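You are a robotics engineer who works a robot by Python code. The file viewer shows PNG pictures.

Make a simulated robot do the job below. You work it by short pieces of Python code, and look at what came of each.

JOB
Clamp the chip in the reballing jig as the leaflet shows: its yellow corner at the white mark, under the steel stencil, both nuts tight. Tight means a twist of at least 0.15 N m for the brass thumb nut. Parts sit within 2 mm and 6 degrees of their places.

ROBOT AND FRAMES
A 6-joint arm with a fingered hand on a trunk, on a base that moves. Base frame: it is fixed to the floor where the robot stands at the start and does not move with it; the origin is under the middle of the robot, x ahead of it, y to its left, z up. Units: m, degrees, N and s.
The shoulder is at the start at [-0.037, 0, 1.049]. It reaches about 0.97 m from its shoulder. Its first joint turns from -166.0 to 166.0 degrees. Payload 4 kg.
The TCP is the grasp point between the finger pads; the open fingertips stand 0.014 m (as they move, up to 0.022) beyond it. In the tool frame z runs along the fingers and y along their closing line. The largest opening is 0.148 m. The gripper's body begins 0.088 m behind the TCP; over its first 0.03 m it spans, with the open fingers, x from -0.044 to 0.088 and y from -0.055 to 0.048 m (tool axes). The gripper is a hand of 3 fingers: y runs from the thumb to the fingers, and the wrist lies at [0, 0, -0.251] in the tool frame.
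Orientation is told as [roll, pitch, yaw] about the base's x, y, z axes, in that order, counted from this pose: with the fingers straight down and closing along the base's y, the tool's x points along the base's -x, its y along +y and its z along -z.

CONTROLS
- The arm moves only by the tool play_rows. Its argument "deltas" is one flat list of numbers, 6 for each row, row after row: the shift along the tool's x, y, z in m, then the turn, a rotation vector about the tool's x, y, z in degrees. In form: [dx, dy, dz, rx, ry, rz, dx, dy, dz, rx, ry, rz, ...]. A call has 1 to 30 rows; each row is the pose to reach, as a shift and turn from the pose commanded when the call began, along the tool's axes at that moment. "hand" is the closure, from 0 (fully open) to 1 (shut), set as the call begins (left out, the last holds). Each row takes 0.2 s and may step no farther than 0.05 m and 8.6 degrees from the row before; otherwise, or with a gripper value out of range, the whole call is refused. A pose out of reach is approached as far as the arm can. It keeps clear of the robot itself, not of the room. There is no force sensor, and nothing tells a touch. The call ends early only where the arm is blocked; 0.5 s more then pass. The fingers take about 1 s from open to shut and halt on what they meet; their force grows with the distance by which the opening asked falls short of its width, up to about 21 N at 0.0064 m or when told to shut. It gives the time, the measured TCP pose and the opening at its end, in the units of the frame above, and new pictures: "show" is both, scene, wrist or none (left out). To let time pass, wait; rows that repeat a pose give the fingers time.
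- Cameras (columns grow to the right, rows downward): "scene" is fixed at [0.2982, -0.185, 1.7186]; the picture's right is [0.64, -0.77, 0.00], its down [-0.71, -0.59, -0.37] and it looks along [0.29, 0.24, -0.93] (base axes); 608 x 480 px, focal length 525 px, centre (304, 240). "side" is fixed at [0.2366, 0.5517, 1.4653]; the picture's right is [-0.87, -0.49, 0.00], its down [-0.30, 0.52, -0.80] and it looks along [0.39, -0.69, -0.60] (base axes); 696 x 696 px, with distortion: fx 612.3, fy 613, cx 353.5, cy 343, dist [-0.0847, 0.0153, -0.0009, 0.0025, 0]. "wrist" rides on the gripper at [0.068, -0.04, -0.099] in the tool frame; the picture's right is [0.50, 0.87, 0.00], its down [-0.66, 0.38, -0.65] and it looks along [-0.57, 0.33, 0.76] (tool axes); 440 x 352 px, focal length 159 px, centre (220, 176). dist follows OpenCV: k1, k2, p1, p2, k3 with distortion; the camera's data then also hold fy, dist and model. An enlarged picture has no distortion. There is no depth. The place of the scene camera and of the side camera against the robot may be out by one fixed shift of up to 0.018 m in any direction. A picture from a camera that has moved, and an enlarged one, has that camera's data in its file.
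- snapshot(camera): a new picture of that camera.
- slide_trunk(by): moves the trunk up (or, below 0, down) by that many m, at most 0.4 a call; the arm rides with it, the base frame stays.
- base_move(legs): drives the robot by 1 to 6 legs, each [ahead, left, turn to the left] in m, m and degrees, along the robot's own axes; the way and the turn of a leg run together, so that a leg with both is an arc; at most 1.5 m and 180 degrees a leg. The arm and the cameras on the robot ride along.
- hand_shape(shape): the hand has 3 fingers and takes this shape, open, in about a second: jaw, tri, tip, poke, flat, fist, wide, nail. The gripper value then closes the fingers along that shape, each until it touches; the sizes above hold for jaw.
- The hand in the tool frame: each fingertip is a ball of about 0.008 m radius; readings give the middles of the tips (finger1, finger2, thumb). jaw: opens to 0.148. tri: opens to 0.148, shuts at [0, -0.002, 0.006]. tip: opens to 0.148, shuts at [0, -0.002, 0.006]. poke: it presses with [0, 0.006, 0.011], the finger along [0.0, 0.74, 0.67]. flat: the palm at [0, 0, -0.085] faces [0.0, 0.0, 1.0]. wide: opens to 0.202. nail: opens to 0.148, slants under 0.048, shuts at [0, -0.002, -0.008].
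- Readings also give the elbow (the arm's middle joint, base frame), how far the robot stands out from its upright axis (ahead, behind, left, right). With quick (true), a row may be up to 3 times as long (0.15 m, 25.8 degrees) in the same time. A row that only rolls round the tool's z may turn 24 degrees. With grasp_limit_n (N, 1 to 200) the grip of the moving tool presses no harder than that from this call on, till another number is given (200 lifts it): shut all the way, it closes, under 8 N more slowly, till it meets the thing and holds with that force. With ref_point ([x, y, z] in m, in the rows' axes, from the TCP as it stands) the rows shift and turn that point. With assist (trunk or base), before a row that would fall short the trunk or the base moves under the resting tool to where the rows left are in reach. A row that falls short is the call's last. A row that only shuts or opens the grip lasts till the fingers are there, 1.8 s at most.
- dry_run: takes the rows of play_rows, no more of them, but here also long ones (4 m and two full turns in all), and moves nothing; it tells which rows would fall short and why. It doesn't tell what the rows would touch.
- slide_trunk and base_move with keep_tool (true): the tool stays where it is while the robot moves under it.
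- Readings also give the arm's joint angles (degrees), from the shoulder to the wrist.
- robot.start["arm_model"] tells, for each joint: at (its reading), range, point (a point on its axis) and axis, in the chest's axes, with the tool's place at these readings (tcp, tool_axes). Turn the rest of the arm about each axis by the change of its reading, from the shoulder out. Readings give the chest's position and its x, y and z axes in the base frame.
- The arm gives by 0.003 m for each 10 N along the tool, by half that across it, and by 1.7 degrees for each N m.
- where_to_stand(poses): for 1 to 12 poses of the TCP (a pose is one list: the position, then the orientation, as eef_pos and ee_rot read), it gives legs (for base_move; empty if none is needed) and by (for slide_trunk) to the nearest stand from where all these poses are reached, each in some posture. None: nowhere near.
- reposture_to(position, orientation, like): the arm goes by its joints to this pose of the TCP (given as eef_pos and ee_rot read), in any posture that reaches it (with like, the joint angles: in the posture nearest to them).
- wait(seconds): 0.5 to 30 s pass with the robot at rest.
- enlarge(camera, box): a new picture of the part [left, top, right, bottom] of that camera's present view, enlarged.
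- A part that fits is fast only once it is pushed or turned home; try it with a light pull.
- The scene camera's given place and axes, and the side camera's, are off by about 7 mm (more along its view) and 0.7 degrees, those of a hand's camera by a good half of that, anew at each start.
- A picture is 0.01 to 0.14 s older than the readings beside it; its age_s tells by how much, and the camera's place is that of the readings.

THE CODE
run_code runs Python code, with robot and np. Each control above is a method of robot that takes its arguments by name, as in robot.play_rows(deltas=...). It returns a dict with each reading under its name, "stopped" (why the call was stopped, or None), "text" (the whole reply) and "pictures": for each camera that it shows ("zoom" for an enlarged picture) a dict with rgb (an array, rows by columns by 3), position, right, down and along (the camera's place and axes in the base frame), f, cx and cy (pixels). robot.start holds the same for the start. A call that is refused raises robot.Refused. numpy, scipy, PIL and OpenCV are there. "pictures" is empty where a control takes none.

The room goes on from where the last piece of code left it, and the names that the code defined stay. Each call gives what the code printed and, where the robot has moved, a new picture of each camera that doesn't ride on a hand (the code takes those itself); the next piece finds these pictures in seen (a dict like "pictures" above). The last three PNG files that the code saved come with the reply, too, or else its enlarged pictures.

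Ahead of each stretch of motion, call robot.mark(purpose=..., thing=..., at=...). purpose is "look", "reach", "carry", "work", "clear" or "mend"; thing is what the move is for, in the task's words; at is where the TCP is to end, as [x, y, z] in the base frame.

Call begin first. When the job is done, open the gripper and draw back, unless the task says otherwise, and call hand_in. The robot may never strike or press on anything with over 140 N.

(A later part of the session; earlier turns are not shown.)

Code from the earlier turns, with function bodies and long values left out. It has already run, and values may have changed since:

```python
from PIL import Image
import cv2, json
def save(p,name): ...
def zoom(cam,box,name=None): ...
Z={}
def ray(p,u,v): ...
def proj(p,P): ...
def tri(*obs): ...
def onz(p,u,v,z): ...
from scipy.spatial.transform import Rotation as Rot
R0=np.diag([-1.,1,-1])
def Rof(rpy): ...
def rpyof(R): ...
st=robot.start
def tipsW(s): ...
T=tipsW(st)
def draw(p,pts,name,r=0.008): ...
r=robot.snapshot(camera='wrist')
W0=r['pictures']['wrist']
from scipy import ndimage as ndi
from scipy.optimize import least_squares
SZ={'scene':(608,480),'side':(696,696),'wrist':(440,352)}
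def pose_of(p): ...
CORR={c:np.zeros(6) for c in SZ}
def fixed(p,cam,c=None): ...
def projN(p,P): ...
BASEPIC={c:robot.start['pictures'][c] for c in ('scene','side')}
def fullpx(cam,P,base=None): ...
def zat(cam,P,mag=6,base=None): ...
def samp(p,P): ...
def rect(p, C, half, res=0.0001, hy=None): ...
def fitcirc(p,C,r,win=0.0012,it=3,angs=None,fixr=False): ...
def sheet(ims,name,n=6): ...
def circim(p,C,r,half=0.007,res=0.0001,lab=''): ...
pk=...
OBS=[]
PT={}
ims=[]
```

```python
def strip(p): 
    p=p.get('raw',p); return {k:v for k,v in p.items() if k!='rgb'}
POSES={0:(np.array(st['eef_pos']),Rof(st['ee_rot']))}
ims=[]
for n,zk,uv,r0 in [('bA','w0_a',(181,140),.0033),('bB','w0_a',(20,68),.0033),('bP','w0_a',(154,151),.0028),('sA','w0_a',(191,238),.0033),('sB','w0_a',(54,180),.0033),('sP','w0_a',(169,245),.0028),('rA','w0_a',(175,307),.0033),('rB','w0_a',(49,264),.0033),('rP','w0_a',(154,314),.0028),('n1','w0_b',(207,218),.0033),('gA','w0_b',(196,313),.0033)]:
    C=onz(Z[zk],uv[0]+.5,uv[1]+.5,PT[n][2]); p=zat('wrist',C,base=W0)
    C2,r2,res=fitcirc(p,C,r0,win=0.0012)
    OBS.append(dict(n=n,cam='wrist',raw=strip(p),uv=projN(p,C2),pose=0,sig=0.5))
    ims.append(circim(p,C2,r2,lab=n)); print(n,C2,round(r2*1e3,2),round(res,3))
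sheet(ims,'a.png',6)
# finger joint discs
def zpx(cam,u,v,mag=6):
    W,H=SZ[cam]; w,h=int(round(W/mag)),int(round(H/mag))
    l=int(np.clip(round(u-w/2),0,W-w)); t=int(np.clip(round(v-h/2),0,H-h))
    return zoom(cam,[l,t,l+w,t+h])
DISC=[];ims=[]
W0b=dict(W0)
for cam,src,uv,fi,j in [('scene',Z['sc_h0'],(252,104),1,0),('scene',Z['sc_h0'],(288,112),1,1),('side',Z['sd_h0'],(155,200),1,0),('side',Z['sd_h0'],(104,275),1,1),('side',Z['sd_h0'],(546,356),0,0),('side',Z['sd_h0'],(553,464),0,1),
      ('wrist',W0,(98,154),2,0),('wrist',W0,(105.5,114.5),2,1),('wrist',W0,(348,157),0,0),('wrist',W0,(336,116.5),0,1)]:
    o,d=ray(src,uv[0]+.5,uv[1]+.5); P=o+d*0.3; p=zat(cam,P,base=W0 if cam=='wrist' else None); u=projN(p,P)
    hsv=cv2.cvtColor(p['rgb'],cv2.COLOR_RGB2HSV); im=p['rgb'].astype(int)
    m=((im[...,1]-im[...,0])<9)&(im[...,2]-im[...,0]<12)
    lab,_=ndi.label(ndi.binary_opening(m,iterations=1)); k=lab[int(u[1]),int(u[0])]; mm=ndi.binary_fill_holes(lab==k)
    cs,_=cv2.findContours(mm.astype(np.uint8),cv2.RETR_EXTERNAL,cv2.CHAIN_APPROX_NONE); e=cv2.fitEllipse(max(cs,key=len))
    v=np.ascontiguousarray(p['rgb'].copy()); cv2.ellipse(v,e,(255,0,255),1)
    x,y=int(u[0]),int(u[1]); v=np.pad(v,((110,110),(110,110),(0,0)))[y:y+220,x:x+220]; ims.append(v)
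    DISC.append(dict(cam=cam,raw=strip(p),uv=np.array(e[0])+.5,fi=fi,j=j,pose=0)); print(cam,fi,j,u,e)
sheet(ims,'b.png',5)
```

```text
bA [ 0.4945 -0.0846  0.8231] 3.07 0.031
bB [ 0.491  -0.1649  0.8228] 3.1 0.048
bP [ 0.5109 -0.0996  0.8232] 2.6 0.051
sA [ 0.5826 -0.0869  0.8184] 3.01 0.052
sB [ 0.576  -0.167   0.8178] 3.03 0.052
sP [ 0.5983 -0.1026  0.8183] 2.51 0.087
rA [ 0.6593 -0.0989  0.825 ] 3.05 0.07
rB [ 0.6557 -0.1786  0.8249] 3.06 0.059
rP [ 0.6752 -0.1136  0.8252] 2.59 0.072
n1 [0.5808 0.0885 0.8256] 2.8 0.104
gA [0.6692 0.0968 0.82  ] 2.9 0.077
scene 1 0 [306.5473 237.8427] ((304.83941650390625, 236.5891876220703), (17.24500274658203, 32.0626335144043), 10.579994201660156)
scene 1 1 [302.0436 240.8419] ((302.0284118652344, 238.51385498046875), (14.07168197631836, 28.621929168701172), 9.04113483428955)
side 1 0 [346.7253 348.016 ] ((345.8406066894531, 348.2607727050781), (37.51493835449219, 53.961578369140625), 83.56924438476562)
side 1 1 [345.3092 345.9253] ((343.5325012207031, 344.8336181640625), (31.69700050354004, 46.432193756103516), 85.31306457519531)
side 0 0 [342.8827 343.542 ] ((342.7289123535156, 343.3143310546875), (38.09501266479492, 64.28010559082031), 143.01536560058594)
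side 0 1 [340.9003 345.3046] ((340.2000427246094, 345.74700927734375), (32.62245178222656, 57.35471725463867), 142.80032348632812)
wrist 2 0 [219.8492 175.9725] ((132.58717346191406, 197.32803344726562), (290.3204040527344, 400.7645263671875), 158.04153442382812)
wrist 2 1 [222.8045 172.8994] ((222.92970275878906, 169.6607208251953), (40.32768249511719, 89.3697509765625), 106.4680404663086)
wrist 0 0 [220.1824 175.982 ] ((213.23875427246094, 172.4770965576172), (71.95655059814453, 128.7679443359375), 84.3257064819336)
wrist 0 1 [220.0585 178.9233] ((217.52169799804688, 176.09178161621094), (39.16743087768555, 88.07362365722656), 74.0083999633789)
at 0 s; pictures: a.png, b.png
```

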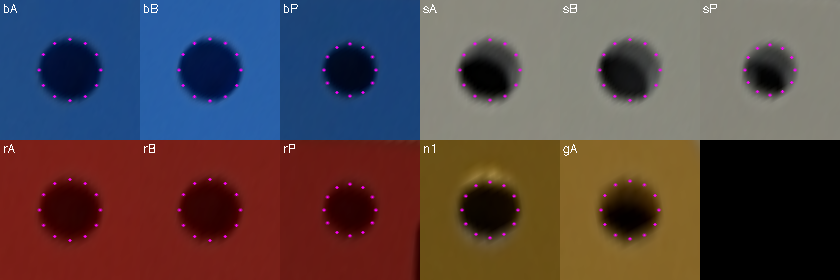

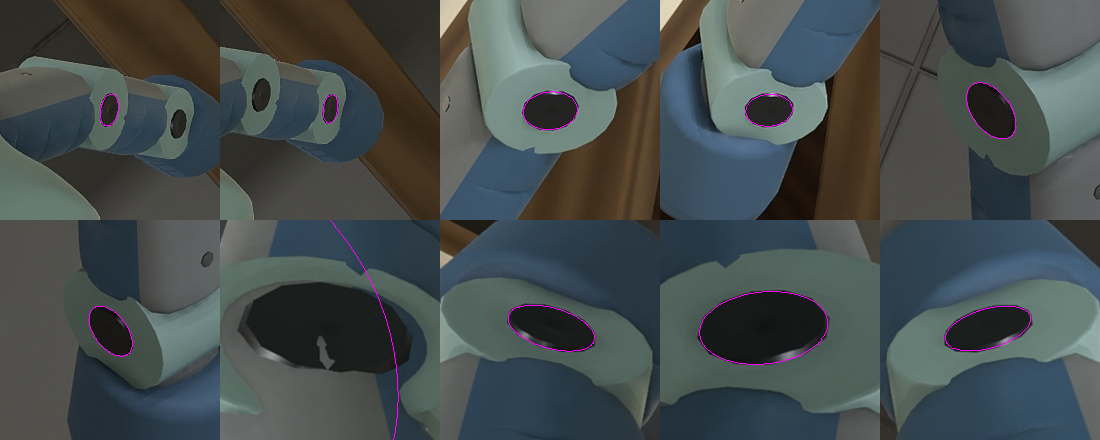

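```python
DISC=[d for d in DISC if not(d['fi']==2 and d['j']==0)]
EK=np.array([[.866,.5,0],[-.866,.5,0],[0,-1,0]])
TIPO=[dict(cam='scene',raw=strip(Z['sc_h0']),uv=np.array([364,421.]),fi=2,sig=6),dict(cam='scene',raw=strip(Z['sc_h0']),uv=np.array([293,113.]),fi=1,sig=6),
      dict(cam='side',raw=strip(Z['sd_h0']),uv=np.array([577,514.]),fi=0,sig=8),dict(cam='side',raw=strip(Z['sd_h0']),uv=np.array([77,298.]),fi=1,sig=8),
      dict(cam='wrist',raw=strip(Z['w0_c']),uv=np.array([184,108.]),fi=1,sig=10)]
SAMEZ=[('bA','bB'),('bA','bP'),('sA','sB'),('sA','sP'),('rA','rB'),('rA','rP'),('gA','gB'),('gA','gP'),('n1','n2'),('tA','tB'),('hA','hB')]
for o in OBS:
    if o['n'] in('hA','hB'): o['sig']=1.0
    if o['n']=='tB' and o['cam']=='scene': o['sig']=1.0
PC={}  # per-pose correction (world rotvec about tcp, shift)
def posecorr(raw,k,pc):
    t0=POSES[k][0]; Rc=Rot.from_rotvec(pc[:3]).as_matrix(); q=dict(raw)
    for a in('right','down','along'): q[a]=Rc@raw[a]
    q['position']=t0+Rc@(raw['position']-t0)+pc[3:]; return q
SIGP=(np.radians(0.08),0.0003)
DG=np.array([.075,-.04,.01,.08,-.015,.009])
EXTRA=[]
def BA(verbose=True):
    global DG
    names=sorted({o['n'] for o in OBS}); pk_=sorted({o['pose'] for o in OBS if o['cam']=='wrist'}|{0})
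    x0=np.concatenate([CORR['scene'],CORR['side'],CORR['wrist'],np.zeros(3),DG]+[PC.get(k,np.zeros(6)) for k in pk_]+[PT[n] for n in names])
    def un(x):
        c={'scene':x[:6],'side':x[6:12],'wrist':x[12:18]}; i=27
        pc={k:x[i+6*j:i+6*j+6] for j,k in enumerate(pk_)}; i+=6*len(pk_)
        return c,x[18:21],x[21:27],pc,{n:x[i+3*j:i+3*j+3] for j,n in enumerate(names)}
    def f(x,parts=False):
        c,sh,dg,pc,P=un(x); r=[];cache={}
        def cam(o):
            k=o.get('pose',0); key=(o['cam'],k if o['cam']=='wrist' else 0)
            if key not in cache: cache[key]=fixed(posecorr(o['raw'],k,pc[k]) if o['cam']=='wrist' else o['raw'],o['cam'],c[o['cam']])
            q=dict(cache[key]); q.update(f=o['raw']['f'],cx=o['raw']['cx'],cy=o['raw']['cy']); return q
        ro=[(projN(cam(o),P[o['n']])-o['uv'])/o['sig'] for o in OBS]
        t,R=POSES[0]; R=Rot.from_rotvec(pc[0][:3]).as_matrix()@R; t=t+pc[0][3:]
        rd=[]
        for d in DISC:
            q=cam(d); e=EK[d['fi']]; l=np.cross([0,0,1],e); g=dg[3*d['j']:3*d['j']+3]
            s=np.sign((R@l)@(q['position']-t-R@e*.08)); X=t+R@(e*g[0]+[0,0,g[1]]+s*l*g[2])
            dist=(X-q['position'])@q['along']
            rd.append((projN(q,X)-d['uv'])/(q['f']/dist*(0.0003 if d['fi']<2 else 0.0007)))
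        rt=[(projN(cam(d),t+R@(EK[d['fi']]*.0821+[0,0,.006]))-d['uv'])/d['sig'] for d in TIPO]
        pr=[]
        for k in('scene','side'):
            Rk,_=pose_of(BASEPIC[k]); pr+=[c[k][:3]/np.radians(.45),(c[k][3:]-Rk.T@sh)/np.array([.004,.004,.006])]
        pr+=[sh/.01,c['wrist'][:3]/np.radians(.3),c['wrist'][3:]/.0025]
        for k in pk_: pr+=[pc[k][:3]/SIGP[0],pc[k][3:]/SIGP[1]]
        pz=[np.array([(P[a][2]-P[b][2])/.0001]) for a,b in SAMEZ if a in P and b in P]
        ex=[np.atleast_1d(e(c,pc,P)) for e in EXTRA]
        if parts: return ro,rd,rt,pr,pz,ex
        return np.concatenate(ro+rd+rt+pr+pz+ex)
    s=least_squares(f,x0,x_scale=1e-3,loss='soft_l1',f_scale=2,max_nfev=30)
    c,sh,dg,pc,P=un(s.x); CORR.update(c); PC.update(pc); PT.update(P); DG=dg
    cov=np.linalg.inv(s.jac.T@s.jac); sd=un(np.sqrt(np.diag(cov)))
    if verbose:
        ro,rd,rt,pr,pz,ex=f(s.x,True)
        print('cost',s.cost,'rms obs',np.sqrt(np.mean(np.square(ro))),'disc',np.round(np.ravel(rd),1),'tips',np.round(np.ravel(rt),1),'pz',np.round(np.ravel(pz),1))
        print('bad',[(o['n'],o['cam'],o['pose'],np.round(r,1)) for o,r in zip(OBS,ro) if np.abs(r).max()>2.5])
        for k in c: print(k,np.degrees(c[k][:3]),c[k][3:]*1e3,'sd',np.degrees(sd[0][k][:3]),sd[0][k][3:]*1e3)
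        print('shift',sh,'dg',dg)
        for k in pk_: print('pose',k,np.degrees(pc[k][:3]),pc[k][3:]*1e3)
    return sd[4]
sd=BA()
for n in PT: print(n,PT[n],sd[n]*1e3)
print([np.linalg.norm(PT[a+'A']-PT[a+'B']) for a in 'bsrgt'])
```

```text
cost 12.29071042972229 rms obs 0.2775976893520679 disc [-0.2 -0.1 -0.1 -0.6  0.1  0.3 -0.2  0.5  0.2 -0.4  0.1 -0.5  0.1  1.1  0.  -0.4 -0.4 -0.5] tips [ 0.6  0.8 -0.2  0.6 -0.2  0.3 -0.5  0.4  0.   0.4] pz [ 0.1 -0.1 -0.   0.  -0.1 -0.   0.1 -0.   0.1 -0.   0.1]
bad []
scene [-0.1582  0.3228  0.2069] [  0.8129 -13.2828  19.3432] sd [0.1648 0.2342 0.1583] [3.5721 1.9756 5.2629]
side [ 0.1815  0.1796 -0.1934] [-8.7632  7.0966 16.4415] sd [0.1055 0.1637 0.1167] [1.7186 1.8186 4.2877]
wrist [-0.1709 -0.0873 -0.2671] [-0.7994  2.2211 -1.4178] sd [0.1235 0.1247 0.1311] [0.4127 0.9308 1.3274]
shift [ 0.0105  0.0052 -0.0098] dg [ 0.065  -0.047   0.01    0.0762 -0.016   0.0092]
pose 0 [-0.0048 -0.0122 -0.0392] [-0.075  -0.0334  0.058 ]
bA [ 0.5028 -0.0896  0.8214] [2.1771 2.3643 2.7748]
bB [ 0.4992 -0.1713  0.8214] [2.2477 2.9875 2.7777]
bP [ 0.5196 -0.105   0.8214] [2.3149 2.4935 2.7764]
sA [ 0.5932 -0.0923  0.8162] [2.8791 2.4882 2.9013]
sB [ 0.5862 -0.1737  0.8162] [2.8942 3.1    2.9041]
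sP [ 0.6093 -0.1083  0.8162] [3.0202 2.6239 2.9032]
rA [ 0.6726 -0.105   0.8225] [3.5384 2.6807 2.9407]
rB [ 0.669  -0.1866  0.8226] [3.5686 3.2945 2.9453]
rP [ 0.6893 -0.1203  0.8226] [3.6902 2.8138 2.9424]
gA [0.6833 0.0953 0.8163] [3.5589 1.5005 2.9786]
gB [0.6799 0.0137 0.8163] [3.5463 1.9087 2.9755]
gP [0.7001 0.08   0.8163] [3.7088 1.6005 2.9818]
n1 [0.5921 0.0868 0.8225] [2.7669 1.3452 2.8725]
n2 [ 0.6854 -0.0293  0.8225] [3.5986 2.1719 2.8791]
tA [0.5282 0.0924 0.8466] [2.2036 1.1783 2.5944]
tB [0.5246 0.0109 0.8466] [2.2227 1.6754 2.5926]
hA [0.5291 0.1178 0.8136] [2.2672 1.1108 2.892 ]
hB [ 0.5235 -0.0144  0.8136] [2.2909 1.8744 2.8901]
[np.float64(0.08174604993203545), np.float64(0.0816871373615646), np.float64(0.08163174254776953), np.float64(0.0816180308976553), np.float64(0.08161738228405595)]
at 0 s; pictures: none, as the robot has not moved
```

```python
def ncc_z(C,half,zs,mag=6,hp=8):
    pa,pb=zat('scene',C,mag),zat('side',C,mag); out=[]
    for z in zs:
        a=rect(pa,[C[0],C[1],z],half).astype(float).sum(2); b=rect(pb,[C[0],C[1],z],half).astype(float).sum(2)
        a=ndi.gaussian_filter(a,1.5)-ndi.gaussian_filter(a,hp); b=ndi.gaussian_filter(b,1.5)-ndi.gaussian_filter(b,hp)
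        out.append((a*b).sum()/np.sqrt((a*a).sum()*(b*b).sum()))
    k=int(np.argmax(out)); return round(zs[k],5),round(out[k],2)
F={k:fixed(Z[k],'scene' if k.startswith('sc') else 'side') for k in Z if k[:2] in('sc','sd')}
chip,_=tri((F['sc_blue'],139.5,53.5),(F['sd_blue'],153.5,515.5)); print('chip',chip,ncc_z(chip,.006,np.arange(.804,.812,.0001)))
for uv,k in [((538,198),'sc_base'),((504,60),'sc_base'),((178,73),'sc_blue'),((432,238),'sc_blue')]:
    C=onz(F[k],*uv,.806); print('mat',C,ncc_z(C,.005,np.arange(.802,.811,.0001)))
def frame(a):
    A,B=PT[a+'A'],PT[a+'B']; c=(A+B)/2; ey=(A-B); ey[2]=0; ey/=np.linalg.norm(ey); ex=np.cross(ey,[0,0,1]); return c,ex,ey
for a in 'bsrgt':
    c,ex,ey=frame(a); print(a,c,np.degrees(np.arctan2(ex[1],ex[0])), ((PT[a+'P']-c)@ex,(PT[a+'P']-c)@ey) if a+'P' in PT else '')
def rectF(p,c,ex,ey,hx,hy,res=0.0001,grid=0.005):
    a=np.arange(-hx,hx,res)+res/2; b=np.arange(-hy,hy,res)+res/2
    A,B=np.meshgrid(-a,-b,indexing='ij'); im=np.ascontiguousarray(np.clip(samp(p,c+A[...,None]*ex+B[...,None]*ey),0,255).astype(np.uint8))
    if grid:
        for i in np.arange(-20,21)*grid:
            for j in np.arange(-20,21)*grid:
                if abs(i)<hx and abs(j)<hy: cv2.circle(im,(int(16*((hy-j)/res-.5)),int(16*((hx-i)/res-.5))),30 if i==0 and j==0 else 14,(255,255,0),-1,cv2.LINE_AA,4)
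    return im
c,ex,ey=frame('b')
pa,pb=zat('scene',c),zat('side',c)
sheet([np.clip(rectF(p,c,ex,ey,.034,.058).astype(float)*1.5,0,255).astype(np.uint8) for p in(pa,pb)],'a.png',1)
pa,pb=zat('scene',chip),zat('side',chip)
sheet([np.clip(rectF(p,chip,np.array([1.,0,0]),np.array([0,1.,0]),.012,.012,0.00005).astype(float)*1.8,0,255).astype(np.uint8) for p in(pa,pb)],'b.png',2)
```

```text
chip [ 0.5243 -0.0473  0.8084] (np.float64(0.81), np.float64(0.87))
mat [0.5936 0.005  0.806 ] (np.float64(0.8078), np.float64(0.96))
mat [0.6223 0.0415 0.806 ] (np.float64(0.808), np.float64(0.97))
mat [ 0.5274 -0.0593  0.806 ] (np.float64(0.8083), np.float64(0.52))
mat [ 0.5358 -0.146   0.806 ] (np.float64(0.8081), np.float64(0.8))
b [ 0.501  -0.1305  0.8214] -2.480586633363695 (np.float64(0.017481086798705567), np.float64(0.026276914791234073))
s [ 0.5897 -0.133   0.8162] -4.944756923321618 (np.float64(0.017393328778563928), np.float64(0.026279224946492343))
r [ 0.6708 -0.1458  0.8226] -2.504600431788331 (np.float64(0.017424711980464195), np.float64(0.026245799309363774))
g [0.6816 0.0545 0.8163] -2.4106777166343227 (np.float64(0.017431165984976453), np.float64(0.02621856112634819))
t [0.5264 0.0516 0.8466] -2.5068875784540388
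at 0 s; pictures: a.png, b.png
```

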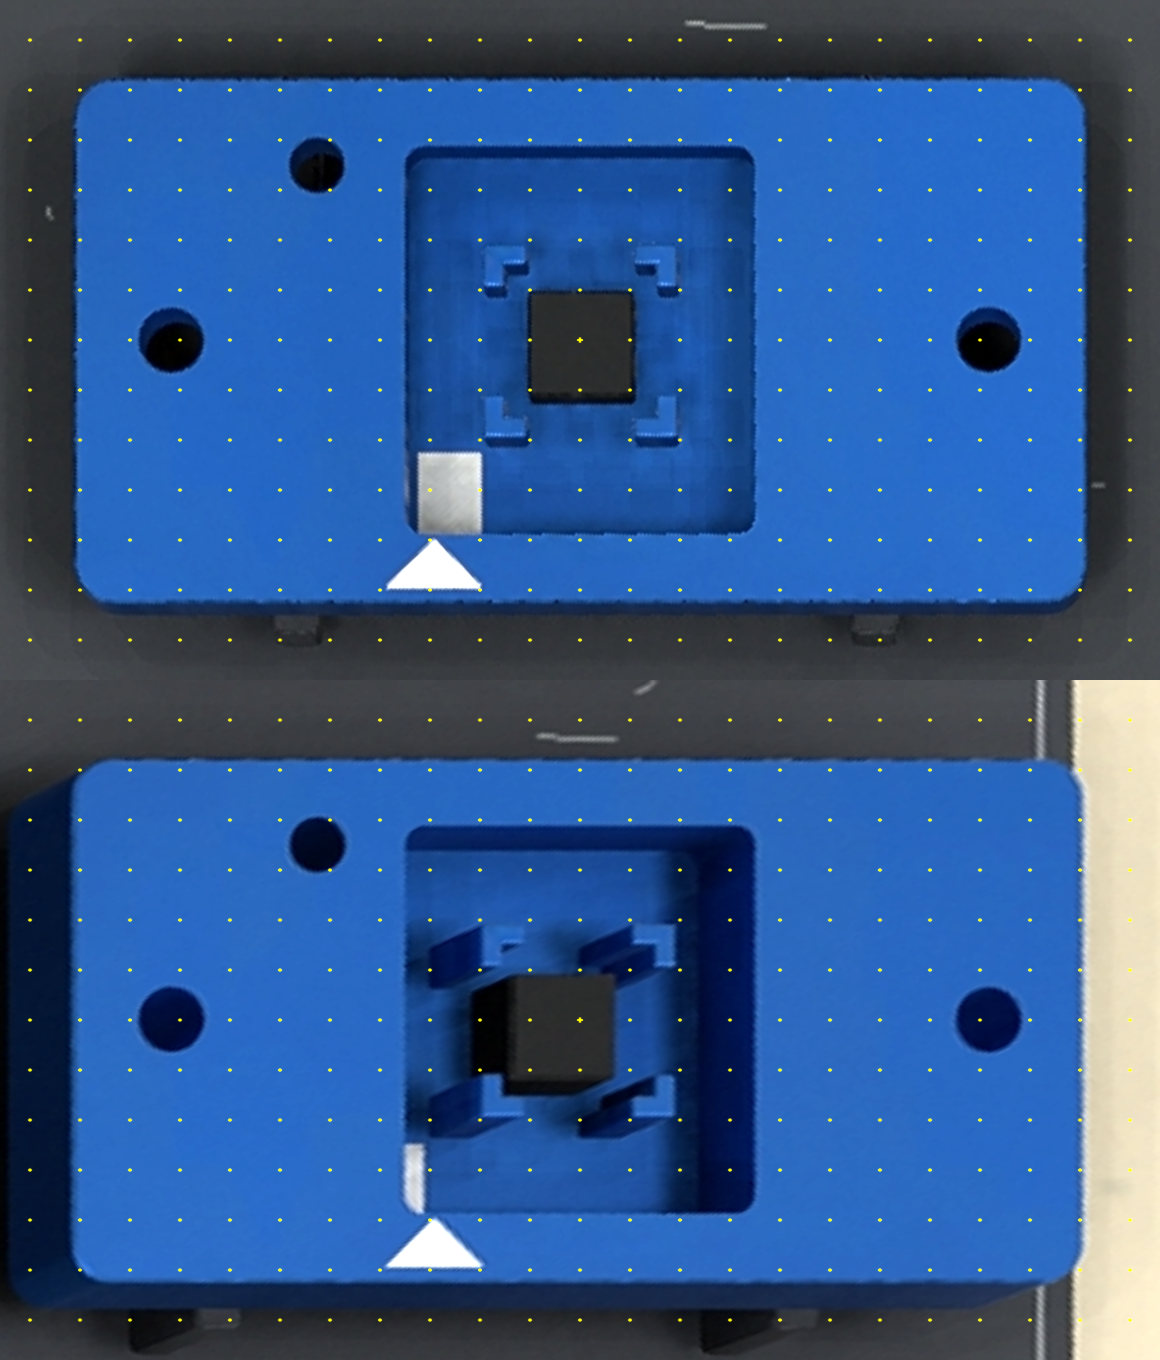

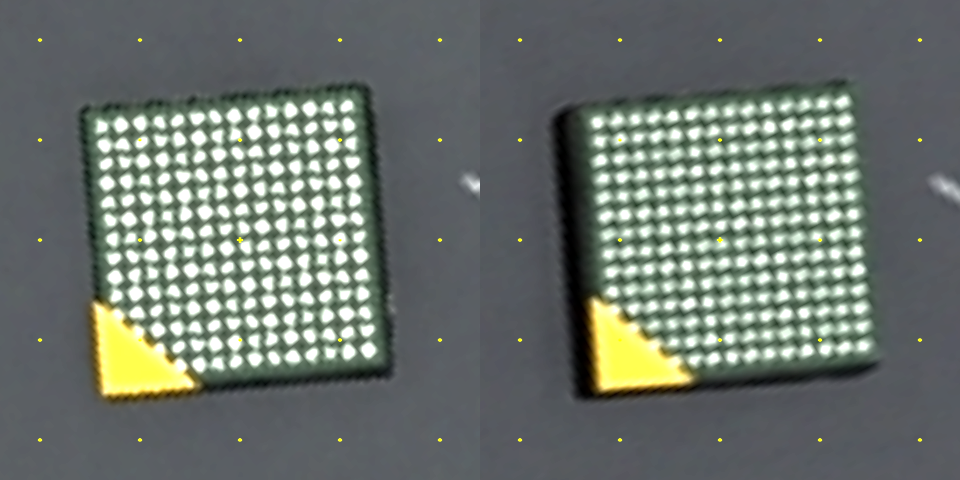

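```python
def bright(im,g): return np.clip(im.astype(float)*g,0,255).astype(np.uint8)
for n,a,b in [('pin',(250,136),(197,363)),('c1',(209,69),(88,467)),('c2',(77,202),(306,571)),('c3',(344,437),(551,264)),('c4',(476,297),(344,171)),('cube',(566,161),(141,135))]:
    print(n,*tri((F['sc_base'],a[0]+.5,a[1]+.5),(F['sd_base'],b[0]+.5,b[1]+.5)))
c,ex,ey=frame('t'); c=c.copy(); c[2]=.8228
sheet([bright(rectF(zat(k,c),c,ex,ey,.034,.062,0.000125),1.3) for k in('scene','side')],'a.png',1)
ims=[]
for a in 'sr':
    c,ex,ey=frame(a); ims+=[bright(rectF(zat(k,c),c,ex,ey,.038,.062,0.00016),1.5) for k in('scene','side')]
sheet(ims,'b.png',2)
ims=[]
for n in('n1','n2'): ims+=[bright(rectF(zat(k,PT[n]),PT[n],np.array([1.,0,0]),np.array([0,1.,0]),.026,.026),2.2) for k in('scene','side')]
sheet(ims,'c.png',2)
print(fixed(BASEPIC['side'],'side')['position'],fixed(BASEPIC['scene'],'scene')['position'])
```

```text
pin [0.5452 0.0768 0.8358] [np.float64(3.360739536803982e-05), np.float64(3.360739536820497e-05)]
c1 [0.5572 0.1045 0.822 ] [np.float64(0.0001832336893853537), np.float64(0.000183233689385618)]
c2 [0.4998 0.1064 0.8233] [np.float64(0.0002437611866696665), np.float64(0.0002437611866695166)]
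c3 [ 0.4951 -0.0013  0.8226] [np.float64(5.5015974504642516e-05), np.float64(5.501597450465314e-05)]
c4 [ 0.5525 -0.0038  0.8226] [np.float64(3.6716496680592426e-05), np.float64(3.6716496680537965e-05)]
cube [0.6056 0.0039 0.8154] [np.float64(0.00026469520358955164), np.float64(0.00026469520358935177)]
[0.2486 0.5483 1.4497] [ 0.3137 -0.1731  1.7056]
at 0 s; pictures: a.png, b.png, c.png
```

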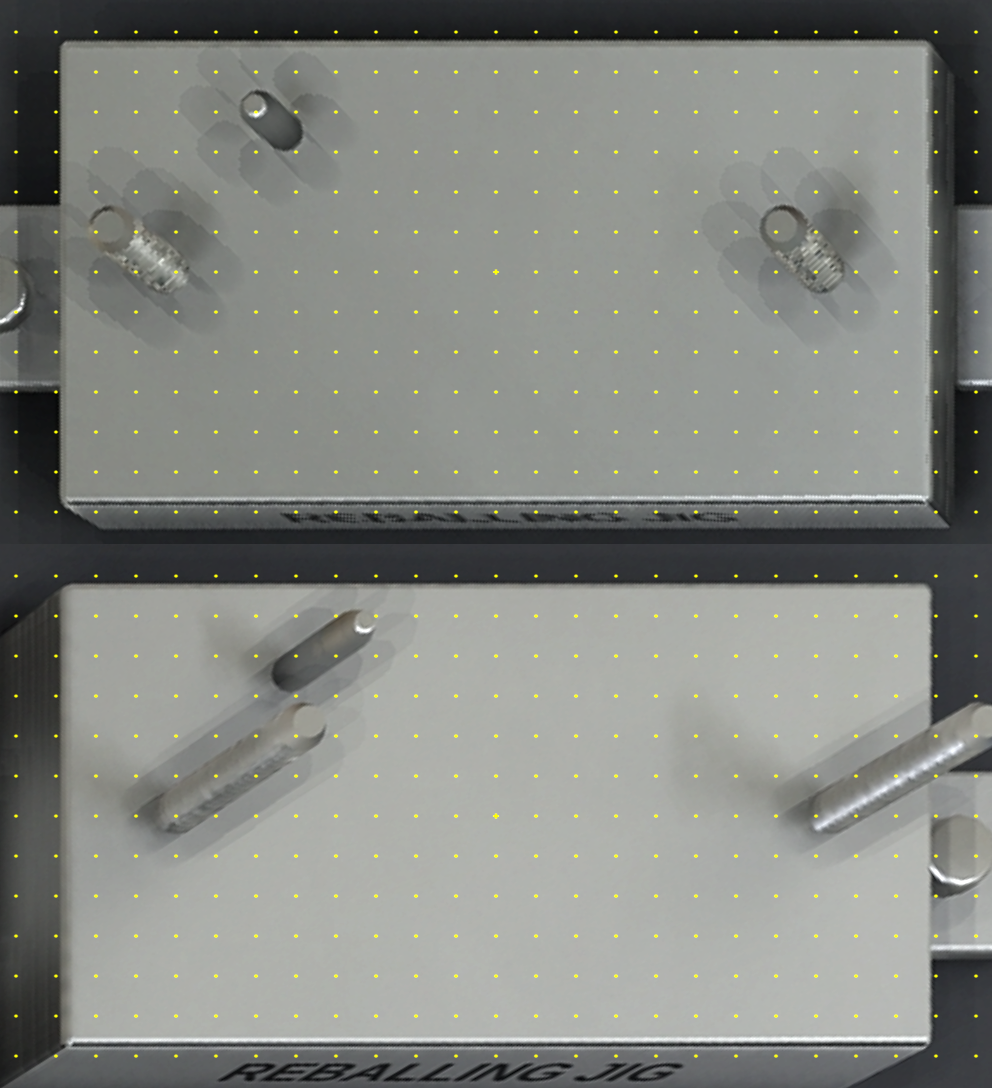

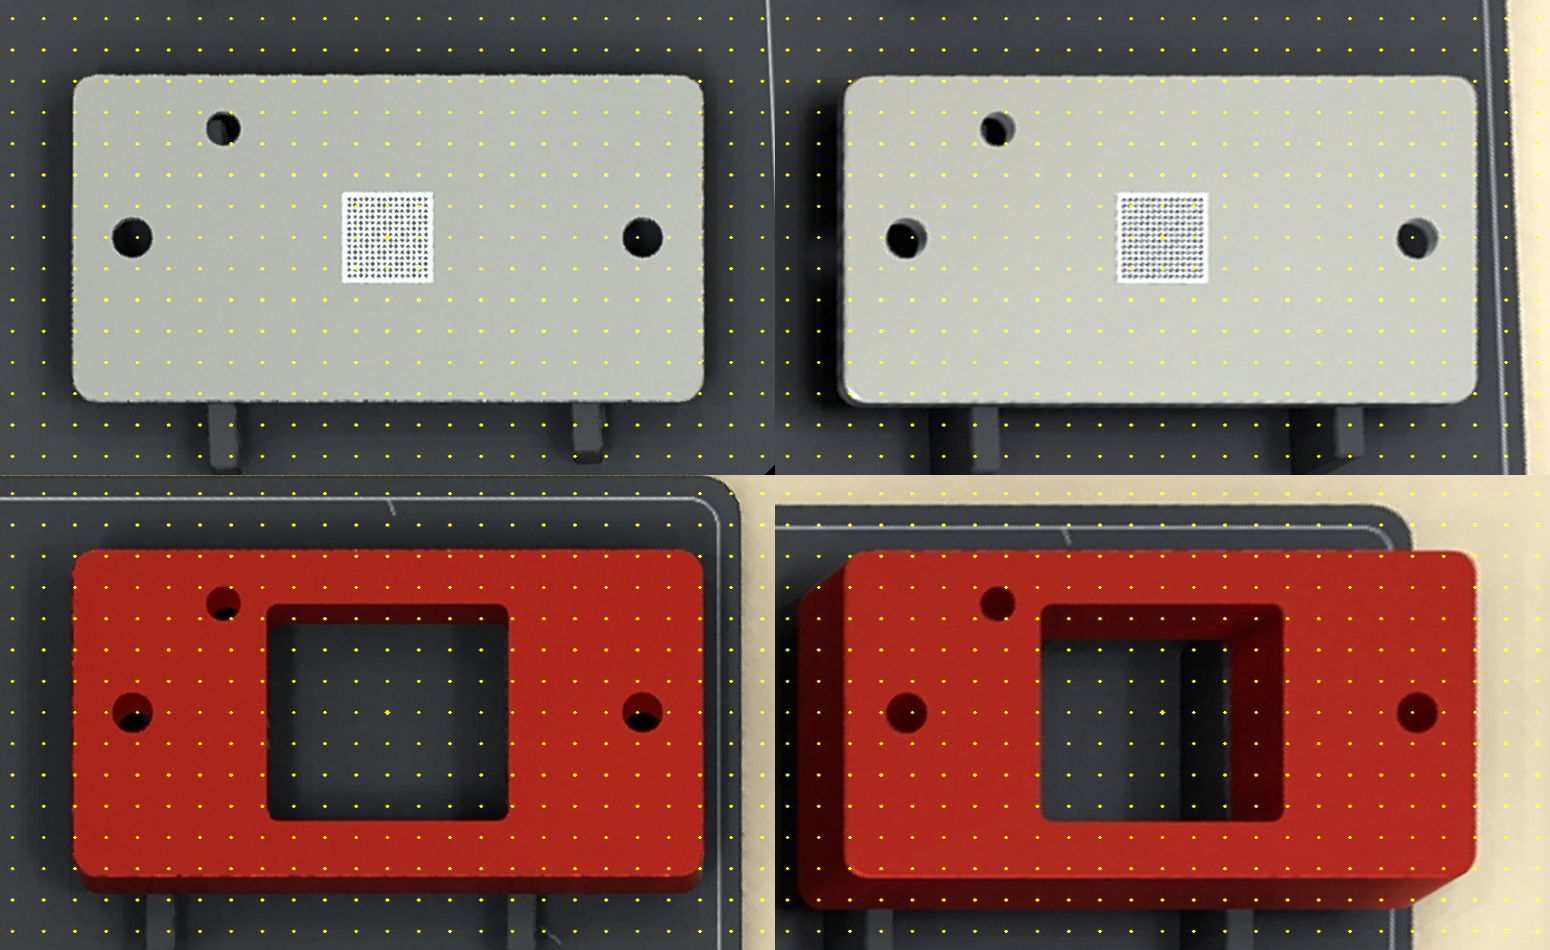

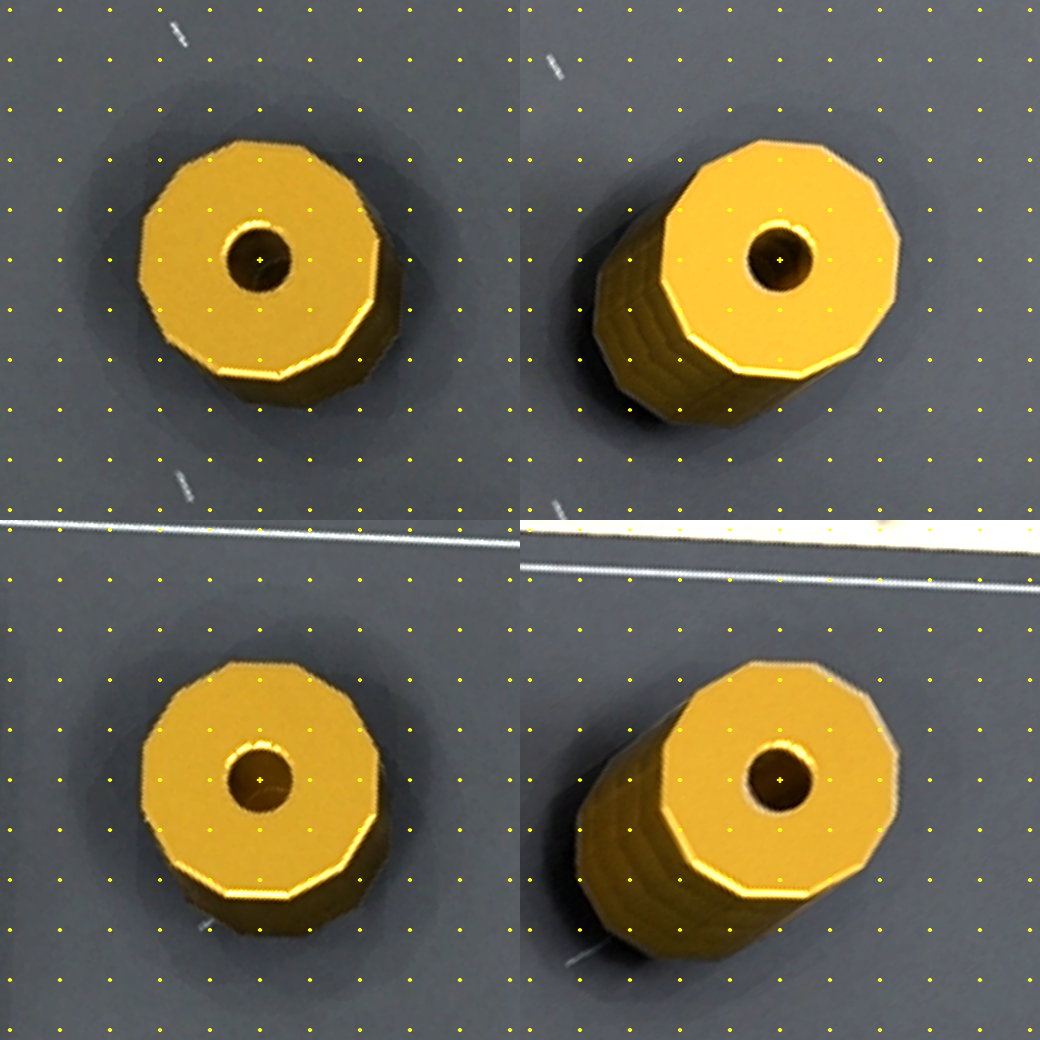

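```python
from scipy.interpolate import PchipInterpolator
from scipy.spatial.transform import Slerp
for uv in [(459,234),(301,108)]: print('leaflet foot',onz(fixed(BASEPIC['scene'],'scene'),*uv,.806))
CMD=[np.array(st['eef_pos']),Rof([0,0,0])]
LOG=[]
def Ry(yaw): return Rof([0,0,yaw])
def torows(ps,Rs):
    p0,Rc=CMD; out=[]
    for p,R in zip(ps,Rs): out+=list(Rc.T@(p-p0))+list(np.degrees(Rot.from_matrix(Rc.T@R).as_rotvec()))
    return [float(x) for x in out]
def plan(pts,R1=None,v=0.035,w=7.5,rot_span=(0,1),nmin=2,ease=0.6):
    P=np.array([CMD[0]]+[np.array(p,float) for p in pts]); R1=CMD[1] if R1 is None else R1
    d=np.r_[0,np.cumsum(np.linalg.norm(np.diff(P,axis=0),axis=1)+1e-9)]
    cur=PchipInterpolator(d/d[-1],P); sl=Slerp([0,1],Rot.from_matrix([CMD[1],R1]))
    for n in range(nmin,31):
        t=np.arange(n+1)/n; s=(1-ease)*t+ease*(3*t**2-2*t**3); s=np.clip(s,0,1)
        ps=cur(s); q=np.clip((s-rot_span[0])/(rot_span[1]-rot_span[0]),0,1); Rs=sl(q)
        if np.linalg.norm(np.diff(ps,axis=0),axis=1).max()<=v and np.degrees((Rs[:-1].inv()*Rs[1:]).magnitude()).max()<=w: break
    return ps[1:],Rs.as_matrix()[1:]
def report(r):
    print('t',r['t'],'pos',r['eef_pos'],'rot',r['ee_rot'],'w',r['grip_width'],'stopped',r['stopped'],'| meas-cmd mm',(np.array(r['eef_pos'])-CMD[0])*1e3,'deg',np.degrees(Rot.from_matrix(Rof(r['ee_rot'])@CMD[1].T).as_rotvec()).round(2))
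    print('   tips',r['fingertips'],'j',r['joint angles'])
def play(ps,Rs,hand=None,**kw):
    global last
    if hand is not None: kw['hand']=float(hand)
    r=robot.play_rows(deltas=torows(ps,Rs),**kw); CMD[0]=np.array(ps[-1]);CMD[1]=np.array(Rs[-1]); last=r; LOG.append({k:v for k,v in r.items() if k!='pictures'}); report(r)
    if r['stopped']: print(r['text'])
    return r
def go(pts,R1=None,hand=None,v=0.035,w=7.5,rot_span=(0,1),nmin=2,ease=0.6,**kw):
    return play(*plan(pts,R1,v,w,rot_span,nmin,ease),hand=hand,**kw)
def grip(hand,n=1,**kw): return play([CMD[0]]*n,[CMD[1]]*n,hand=hand,**kw)
def yawof(a): c,ex,ey=frame(a); return np.degrees(np.arctan2(ex[1],ex[0]))
c,ex,ey=frame('b'); tgt=c+ex*0.012; tgt[2]=0.862
ps,Rs=plan([[0.44,-0.04,0.95],tgt],Ry(-90+yawof('b')),v=0.04,rot_span=(0,0.9))
print(len(ps)); print(robot.dry_run(deltas=torows(ps,Rs))['text'])
```

```text
leaflet foot [ 0.7851 -0.1612  0.806 ]
leaflet foot [0.8131 0.2428 0.806 ]
18
every row is in reach
fingertips at the last pose, as now bent (base frame): [[0.558, -0.062, 0.857], [0.551, -0.204, 0.857], [0.432, -0.127, 0.857]]
at 0 s; pictures: scene, side
```

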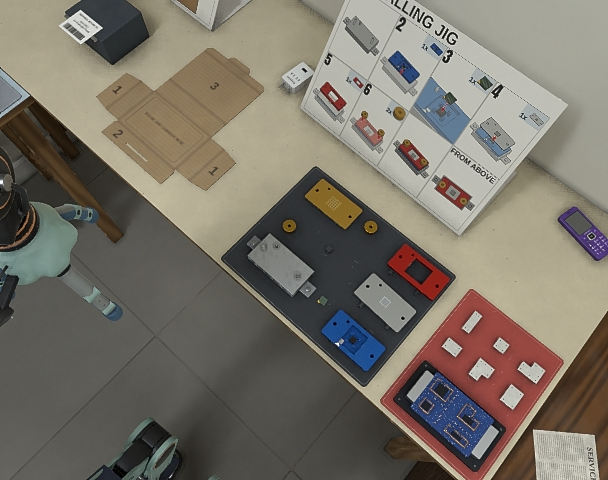

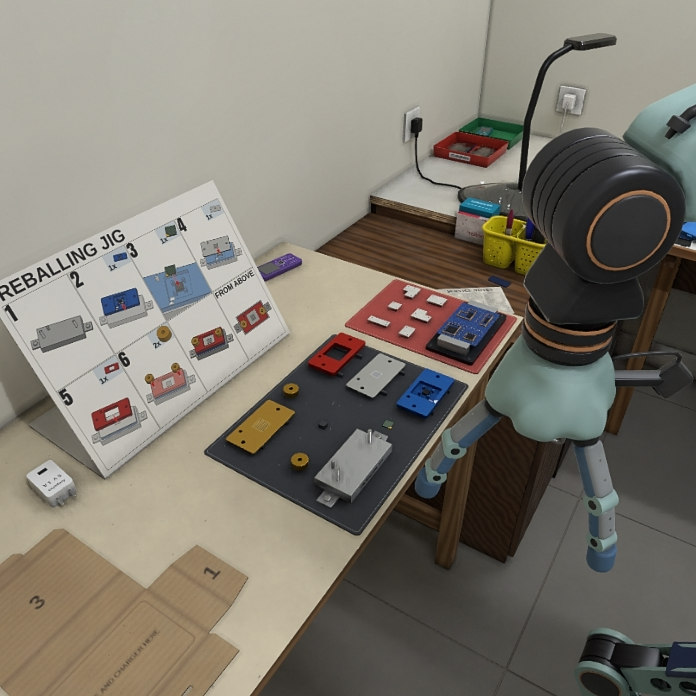

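```python
REF={'chip_sc':zat('scene',chip),'chip_sd':zat('side',chip)}
robot.mark(purpose='reach',thing='blue nest plate',at=[float(x) for x in tgt])
r=play(ps,Rs,hand=0.35,show='wrist')
W=r['pictures']['wrist']; Image.fromarray(W['rgb']).resize((880,704),Image.LANCZOS).save('a.png')
print(r['text'])
```

```text
t 4.0 pos [0.5131, -0.1314, 0.8619] rot [0.0, -0.2, -92.3] w 0.0957 stopped None | meas-cmd mm [ 0.1135 -0.4284 -0.1   ] deg [-0.2   0.01  0.18]
   tips [[0.048, 0.0281, 0.0064], [-0.0474, 0.0286, 0.0061], [0.0008, -0.0559, 0.0066]] j [13.7, 31.2, 0.0, 88.4, 3.0, 50.5, -13.2]
t: 4.0
eef_pos: [0.5131, -0.1314, 0.8619]
ee_rot: [0.0, -0.2, -92.3]
grip_width: 0.0957
shape: jaw
fingertips: [[0.048, 0.0281, 0.0064], [-0.0474, 0.0286, 0.0061], [0.0008, -0.0559, 0.0066]]
joint angles: [13.7, 31.2, 0.0, 88.4, 3.0, 50.5, -13.2]
elbow: [0.236, -0.0528, 1.3053]
joints allow a turn about the tool's z of: [180.0, -160.0]
trunk travel left (down, up): [-0.2, 0.117]
robot x, y, heading: [0.0015, 0.0014, -0.1]
stands out: [0.568, 0.309, 0.359, 0.26]
chest position: [-0.0672, 0.0001, 1.0551]
chest axes: [[0.9838, 0.0, -0.1791], [0.0, 1.0, 0.0001], [0.1791, -0.0001, 0.9838]]
at 4 s; pictures: scene, side, a.png
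```

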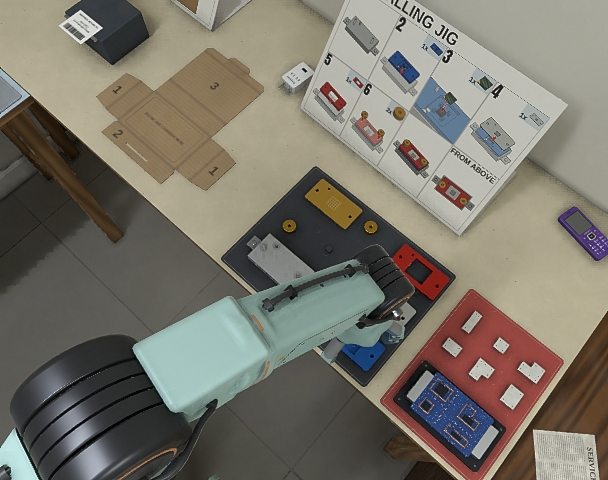

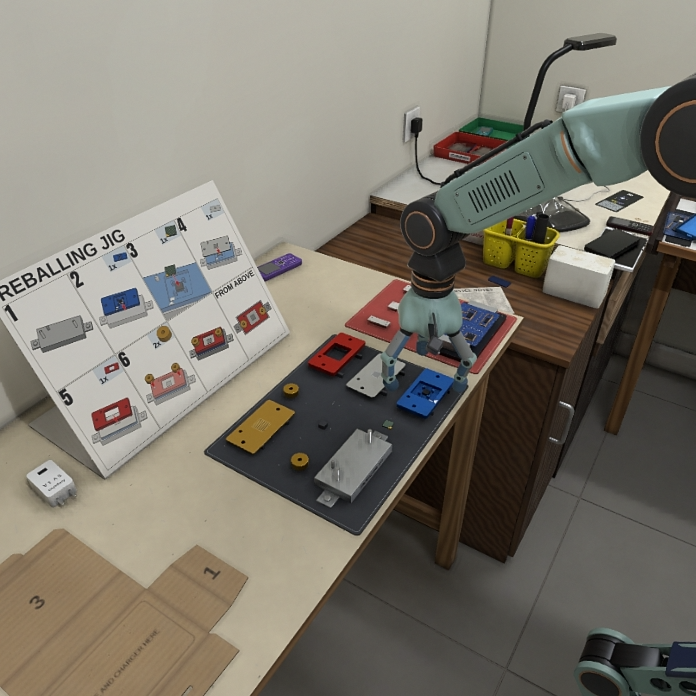

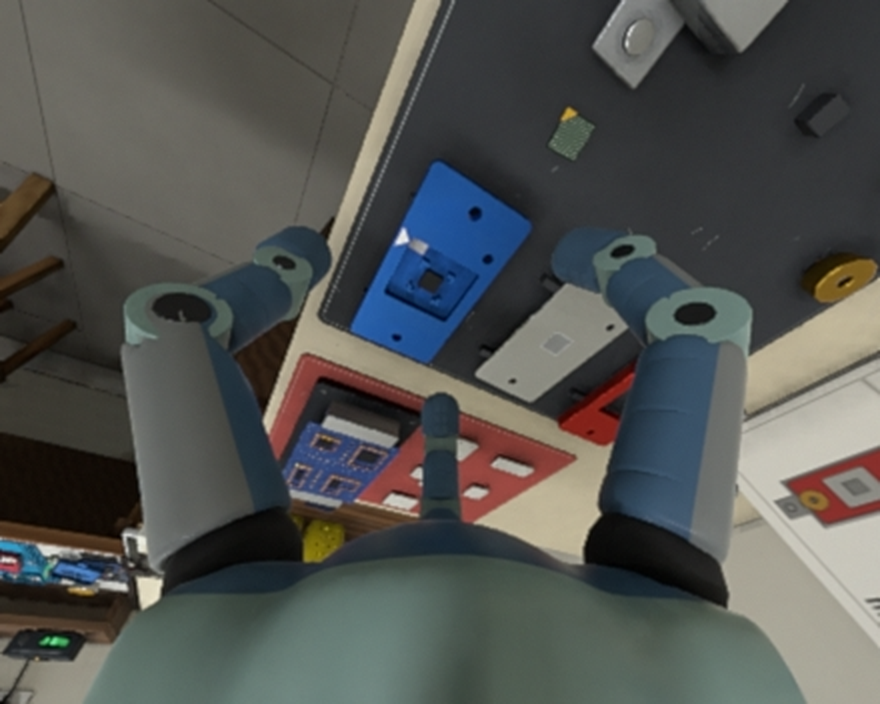

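```python
RAD={'A':.00325,'B':.00325,'P':.00275}
def rad(n): return .00195 if n[0]=='t' else .0045 if n[0]=='h' else .00325 if n[0]=='n' else RAD[n[1]]
def newpose():
    global W,K
    r=robot.snapshot(camera='wrist'); W=r['pictures']['wrist']; K=max(POSES)+1
    POSES[K]=(np.array(last['eef_pos']),Rof(last['ee_rot'])); PC[K]=np.zeros(6); return K
def wz(P,mag=6):
    p=zat('wrist',P,mag,base=W); raw=p['raw']; q=fixed(posecorr(raw,K,PC[K]),'wrist'); q['raw']=raw; return q
def addobs(names,win=0.0015,search=0.006,name='a.png',sig=None,commit=True):
    ims=[];out=[]
    for n in names:
        p=wz(PT[n]); C=PT[n].copy(); r0=rad(n)
        if search:
            im=rect(p,C,search+r0+.002).astype(np.float32); g=np.sqrt(sum(ndi.gaussian_gradient_magnitude(im[...,k],1.5)**2 for k in range(3)))
            m=int(r0/1e-4)+4; yy,xx=np.mgrid[-m:m+1,-m:m+1]; ker=np.exp(-((np.hypot(xx,yy)-r0/1e-4)/1.5)**2).astype(np.float32)
            s=cv2.filter2D(np.sqrt(g),-1,ker,borderType=cv2.BORDER_CONSTANT); i,j=np.unravel_index(s.argmax(),s.shape); h=(s.shape[0]-1)/2
            C[0]-=(i-h)*1e-4; C[1]-=(j-h)*1e-4
        C2,r2,res=fitcirc(p,C,r0,win=0.0007)
        out.append(dict(n=n,cam='wrist',raw=strip(p),uv=projN(p,C2),pose=K,sig=0.7 if sig is None else sig))
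        ims.append(circim(p,C2,r2,lab=n)); print(n,(C2-PT[n])*1e3,round(r2*1e3,2),round(res,3))
    sheet(ims,name,6)
    if commit: OBS.extend(out)
    return out
newpose(); o=addobs(['bA','bB','bP','sB','sP','hB','n2'],commit=False)
```

```text
bA [ 6.8704 -4.3246  0.    ] 3.13 0.013
bB [ 6.7843 -1.9739  0.    ] 3.1 0.016
bP [ 6.3861 -3.9048  0.    ] 2.65 0.015
sB [ 4.5515 -2.2022  0.    ] 3.06 0.03
sP [ 4.2154 -4.0594  0.    ] 2.64 0.017
hB [-1.4466 -5.889   0.    ] 4.15 0.035
n2 [ 2.1006 -6.4245  0.    ] 3.08 0.044
at 4 s; pictures: a.png
```

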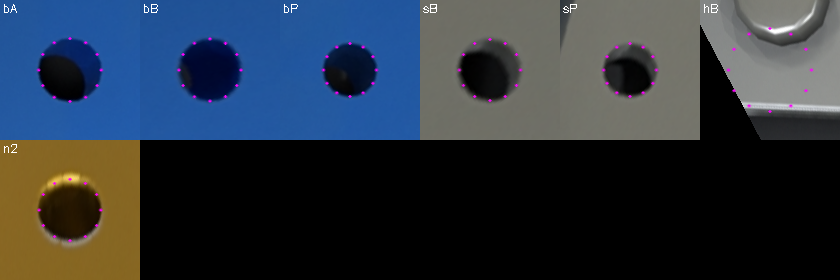

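```python
for x in o:
    if x['n']=='n2': x['sig']=2
    if x['n']!='hB': OBS.append(x)
sd=BA()
for n in PT: print(n,PT[n],sd[n]*1e3)
print([np.linalg.norm(PT[a+'A']-PT[a+'B']) for a in 'bsrgt'])
print({k:v for k,v in W.items() if k!='rgb'})
for k,Wk in((0,W0),(1,W)):
    t,R=POSES[k]; Rc,tc=pose_of(Wk); print(R.T@(tc-t)); print(R.T@Rc)
```

```text
cost 9.521318783350662 rms obs 0.21748834167544215 disc [-0.1 -0.1 -0.1 -0.2  0.1  0.   0.1  0.1 -0.   0.  -0.1  0.   0.2  0.4  0.  -0.1  0.  -0.1] tips [-0.2  0.2 -0.6  0.9 -0.8 -0.9  0.5 -0.2 -0.1  0.5] pz [ 0.  -0.1  0.1 -0.1  0.  -0.1 -0.  -0.  -0.1 -0.2 -0. ]
bad []
scene [ 0.0769  0.6874 -0.1029] [  2.0046 -12.2331   6.148 ] sd [0.1043 0.2036 0.0701] [3.0515 1.6169 1.7445]
side [ 0.1602 -0.1594 -0.2347] [-9.8361  5.406   3.8446] sd [0.0635 0.0561 0.0951] [0.8198 1.4902 1.7706]
wrist [-0.2656  0.0492 -0.4774] [-1.1406  1.4121 -2.2657] sd [0.0929 0.0785 0.0856] [0.34   0.9456 1.1193]
shift [ 0.0092  0.0061 -0.0036] dg [ 0.0664 -0.0453  0.0093  0.0778 -0.0135  0.0085]
pose 0 [-0.0033 -0.0255 -0.0343] [ 0.0806 -0.0408  0.1092]
pose 1 [ 0.017  -0.0037  0.0456] [-0.0884  0.0356 -0.1058]
bA [ 0.5107 -0.0949  0.8138] [0.4769 0.4155 1.5104]
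bB [ 0.5073 -0.1786  0.8138] [0.493  0.5239 1.5113]
bP [ 0.528  -0.1106  0.8138] [0.5057 0.4472 1.5121]
sA [ 0.6035 -0.0974  0.8084] [0.6575 0.5261 1.5521]
sB [ 0.5966 -0.1808  0.8084] [0.6411 0.6252 1.5531]
sP [ 0.6201 -0.1137  0.8085] [0.6878 0.5518 1.5532]
rA [ 0.6851 -0.1101  0.815 ] [0.8394 0.6363 1.5896]
rB [ 0.6817 -0.1937  0.815 ] [0.8254 0.7473 1.5908]
rP [ 0.7024 -0.1258  0.815 ] [0.8783 0.6766 1.5915]
gA [0.6954 0.0951 0.8085] [0.9866 0.5364 1.6197]
gB [0.6922 0.0115 0.8086] [0.9213 0.551  1.6169]
gP [0.7127 0.0794 0.8085] [1.0231 0.5583 1.6219]
n1 [0.6016 0.086  0.8149] [0.7374 0.4405 1.569 ]
n2 [ 0.698  -0.0326  0.8149] [0.891  0.5649 1.5693]
tA [0.5359 0.0914 0.8395] [0.571  0.3851 1.5051]
tB [0.5325 0.0079 0.8395] [0.5268 0.4121 1.5049]
hA [0.537  0.1174 0.8055] [0.672  0.4648 1.5748]
hB [ 0.5318 -0.018   0.8055] [0.5809 0.4725 1.5735]
[np.float64(0.08368261953948576), np.float64(0.08366832205429221), np.float64(0.08365016594164529), np.float64(0.08363108122586618), np.float64(0.08356092444908944)]
{'position': array([ 0.4761, -0.0595,  0.9618]), 'right': array([ 0.8855,  0.4646, -0.0021]), 'down': array([ 0.3523, -0.6684,  0.6551]), 'along': array([ 0.3029, -0.5809, -0.7555]), 'f': 158.7, 'cx': 220.0, 'cy': 176.0, 'age_s': 0.023}
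[ 0.068  -0.0389 -0.0984]
[[ 0.4987 -0.6566 -0.5658]
 [ 0.8667  0.3757  0.328 ]
 [-0.0027 -0.654   0.7565]]
[ 0.07   -0.0399 -0.1001]
[[ 0.4998 -0.656  -0.5656]
 [ 0.8662  0.3788  0.326 ]
 [ 0.0004 -0.6528  0.7575]]
at 4 s; pictures: none, as the robot has not moved
```

```python
for i in range(3):
    r=robot.snapshot(camera='wrist'); p=r['pictures']['wrist']; print(p['position'],p['along'],p['age_s'],[ (k,r[k]) for k in r if k not in('pictures','text')][:4])
print(r['text'])
print(last['pictures']['wrist']['position'],last['pictures']['wrist']['along'])
print(robot.start['pictures'].keys())
z=zoom('side',[370,320,486,436],'a.png')
z=zoom('wrist',[110,90,330,266],'b.png')
```

```text
[ 0.4761 -0.0595  0.9618] [ 0.3029 -0.5809 -0.7555] 0.023 [('stopped', None), ('taken', '')]
[ 0.4761 -0.0595  0.9618] [ 0.3029 -0.5809 -0.7555] 0.023 [('stopped', None), ('taken', '')]
[ 0.4761 -0.0595  0.9618] [ 0.3029 -0.5809 -0.7555] 0.023 [('stopped', None), ('taken', '')]
taken
[ 0.4761 -0.0595  0.9618] [ 0.3029 -0.5809 -0.7555]
dict_keys(['scene', 'wrist', 'side'])
at 4 s; pictures: a.png, b.png
```

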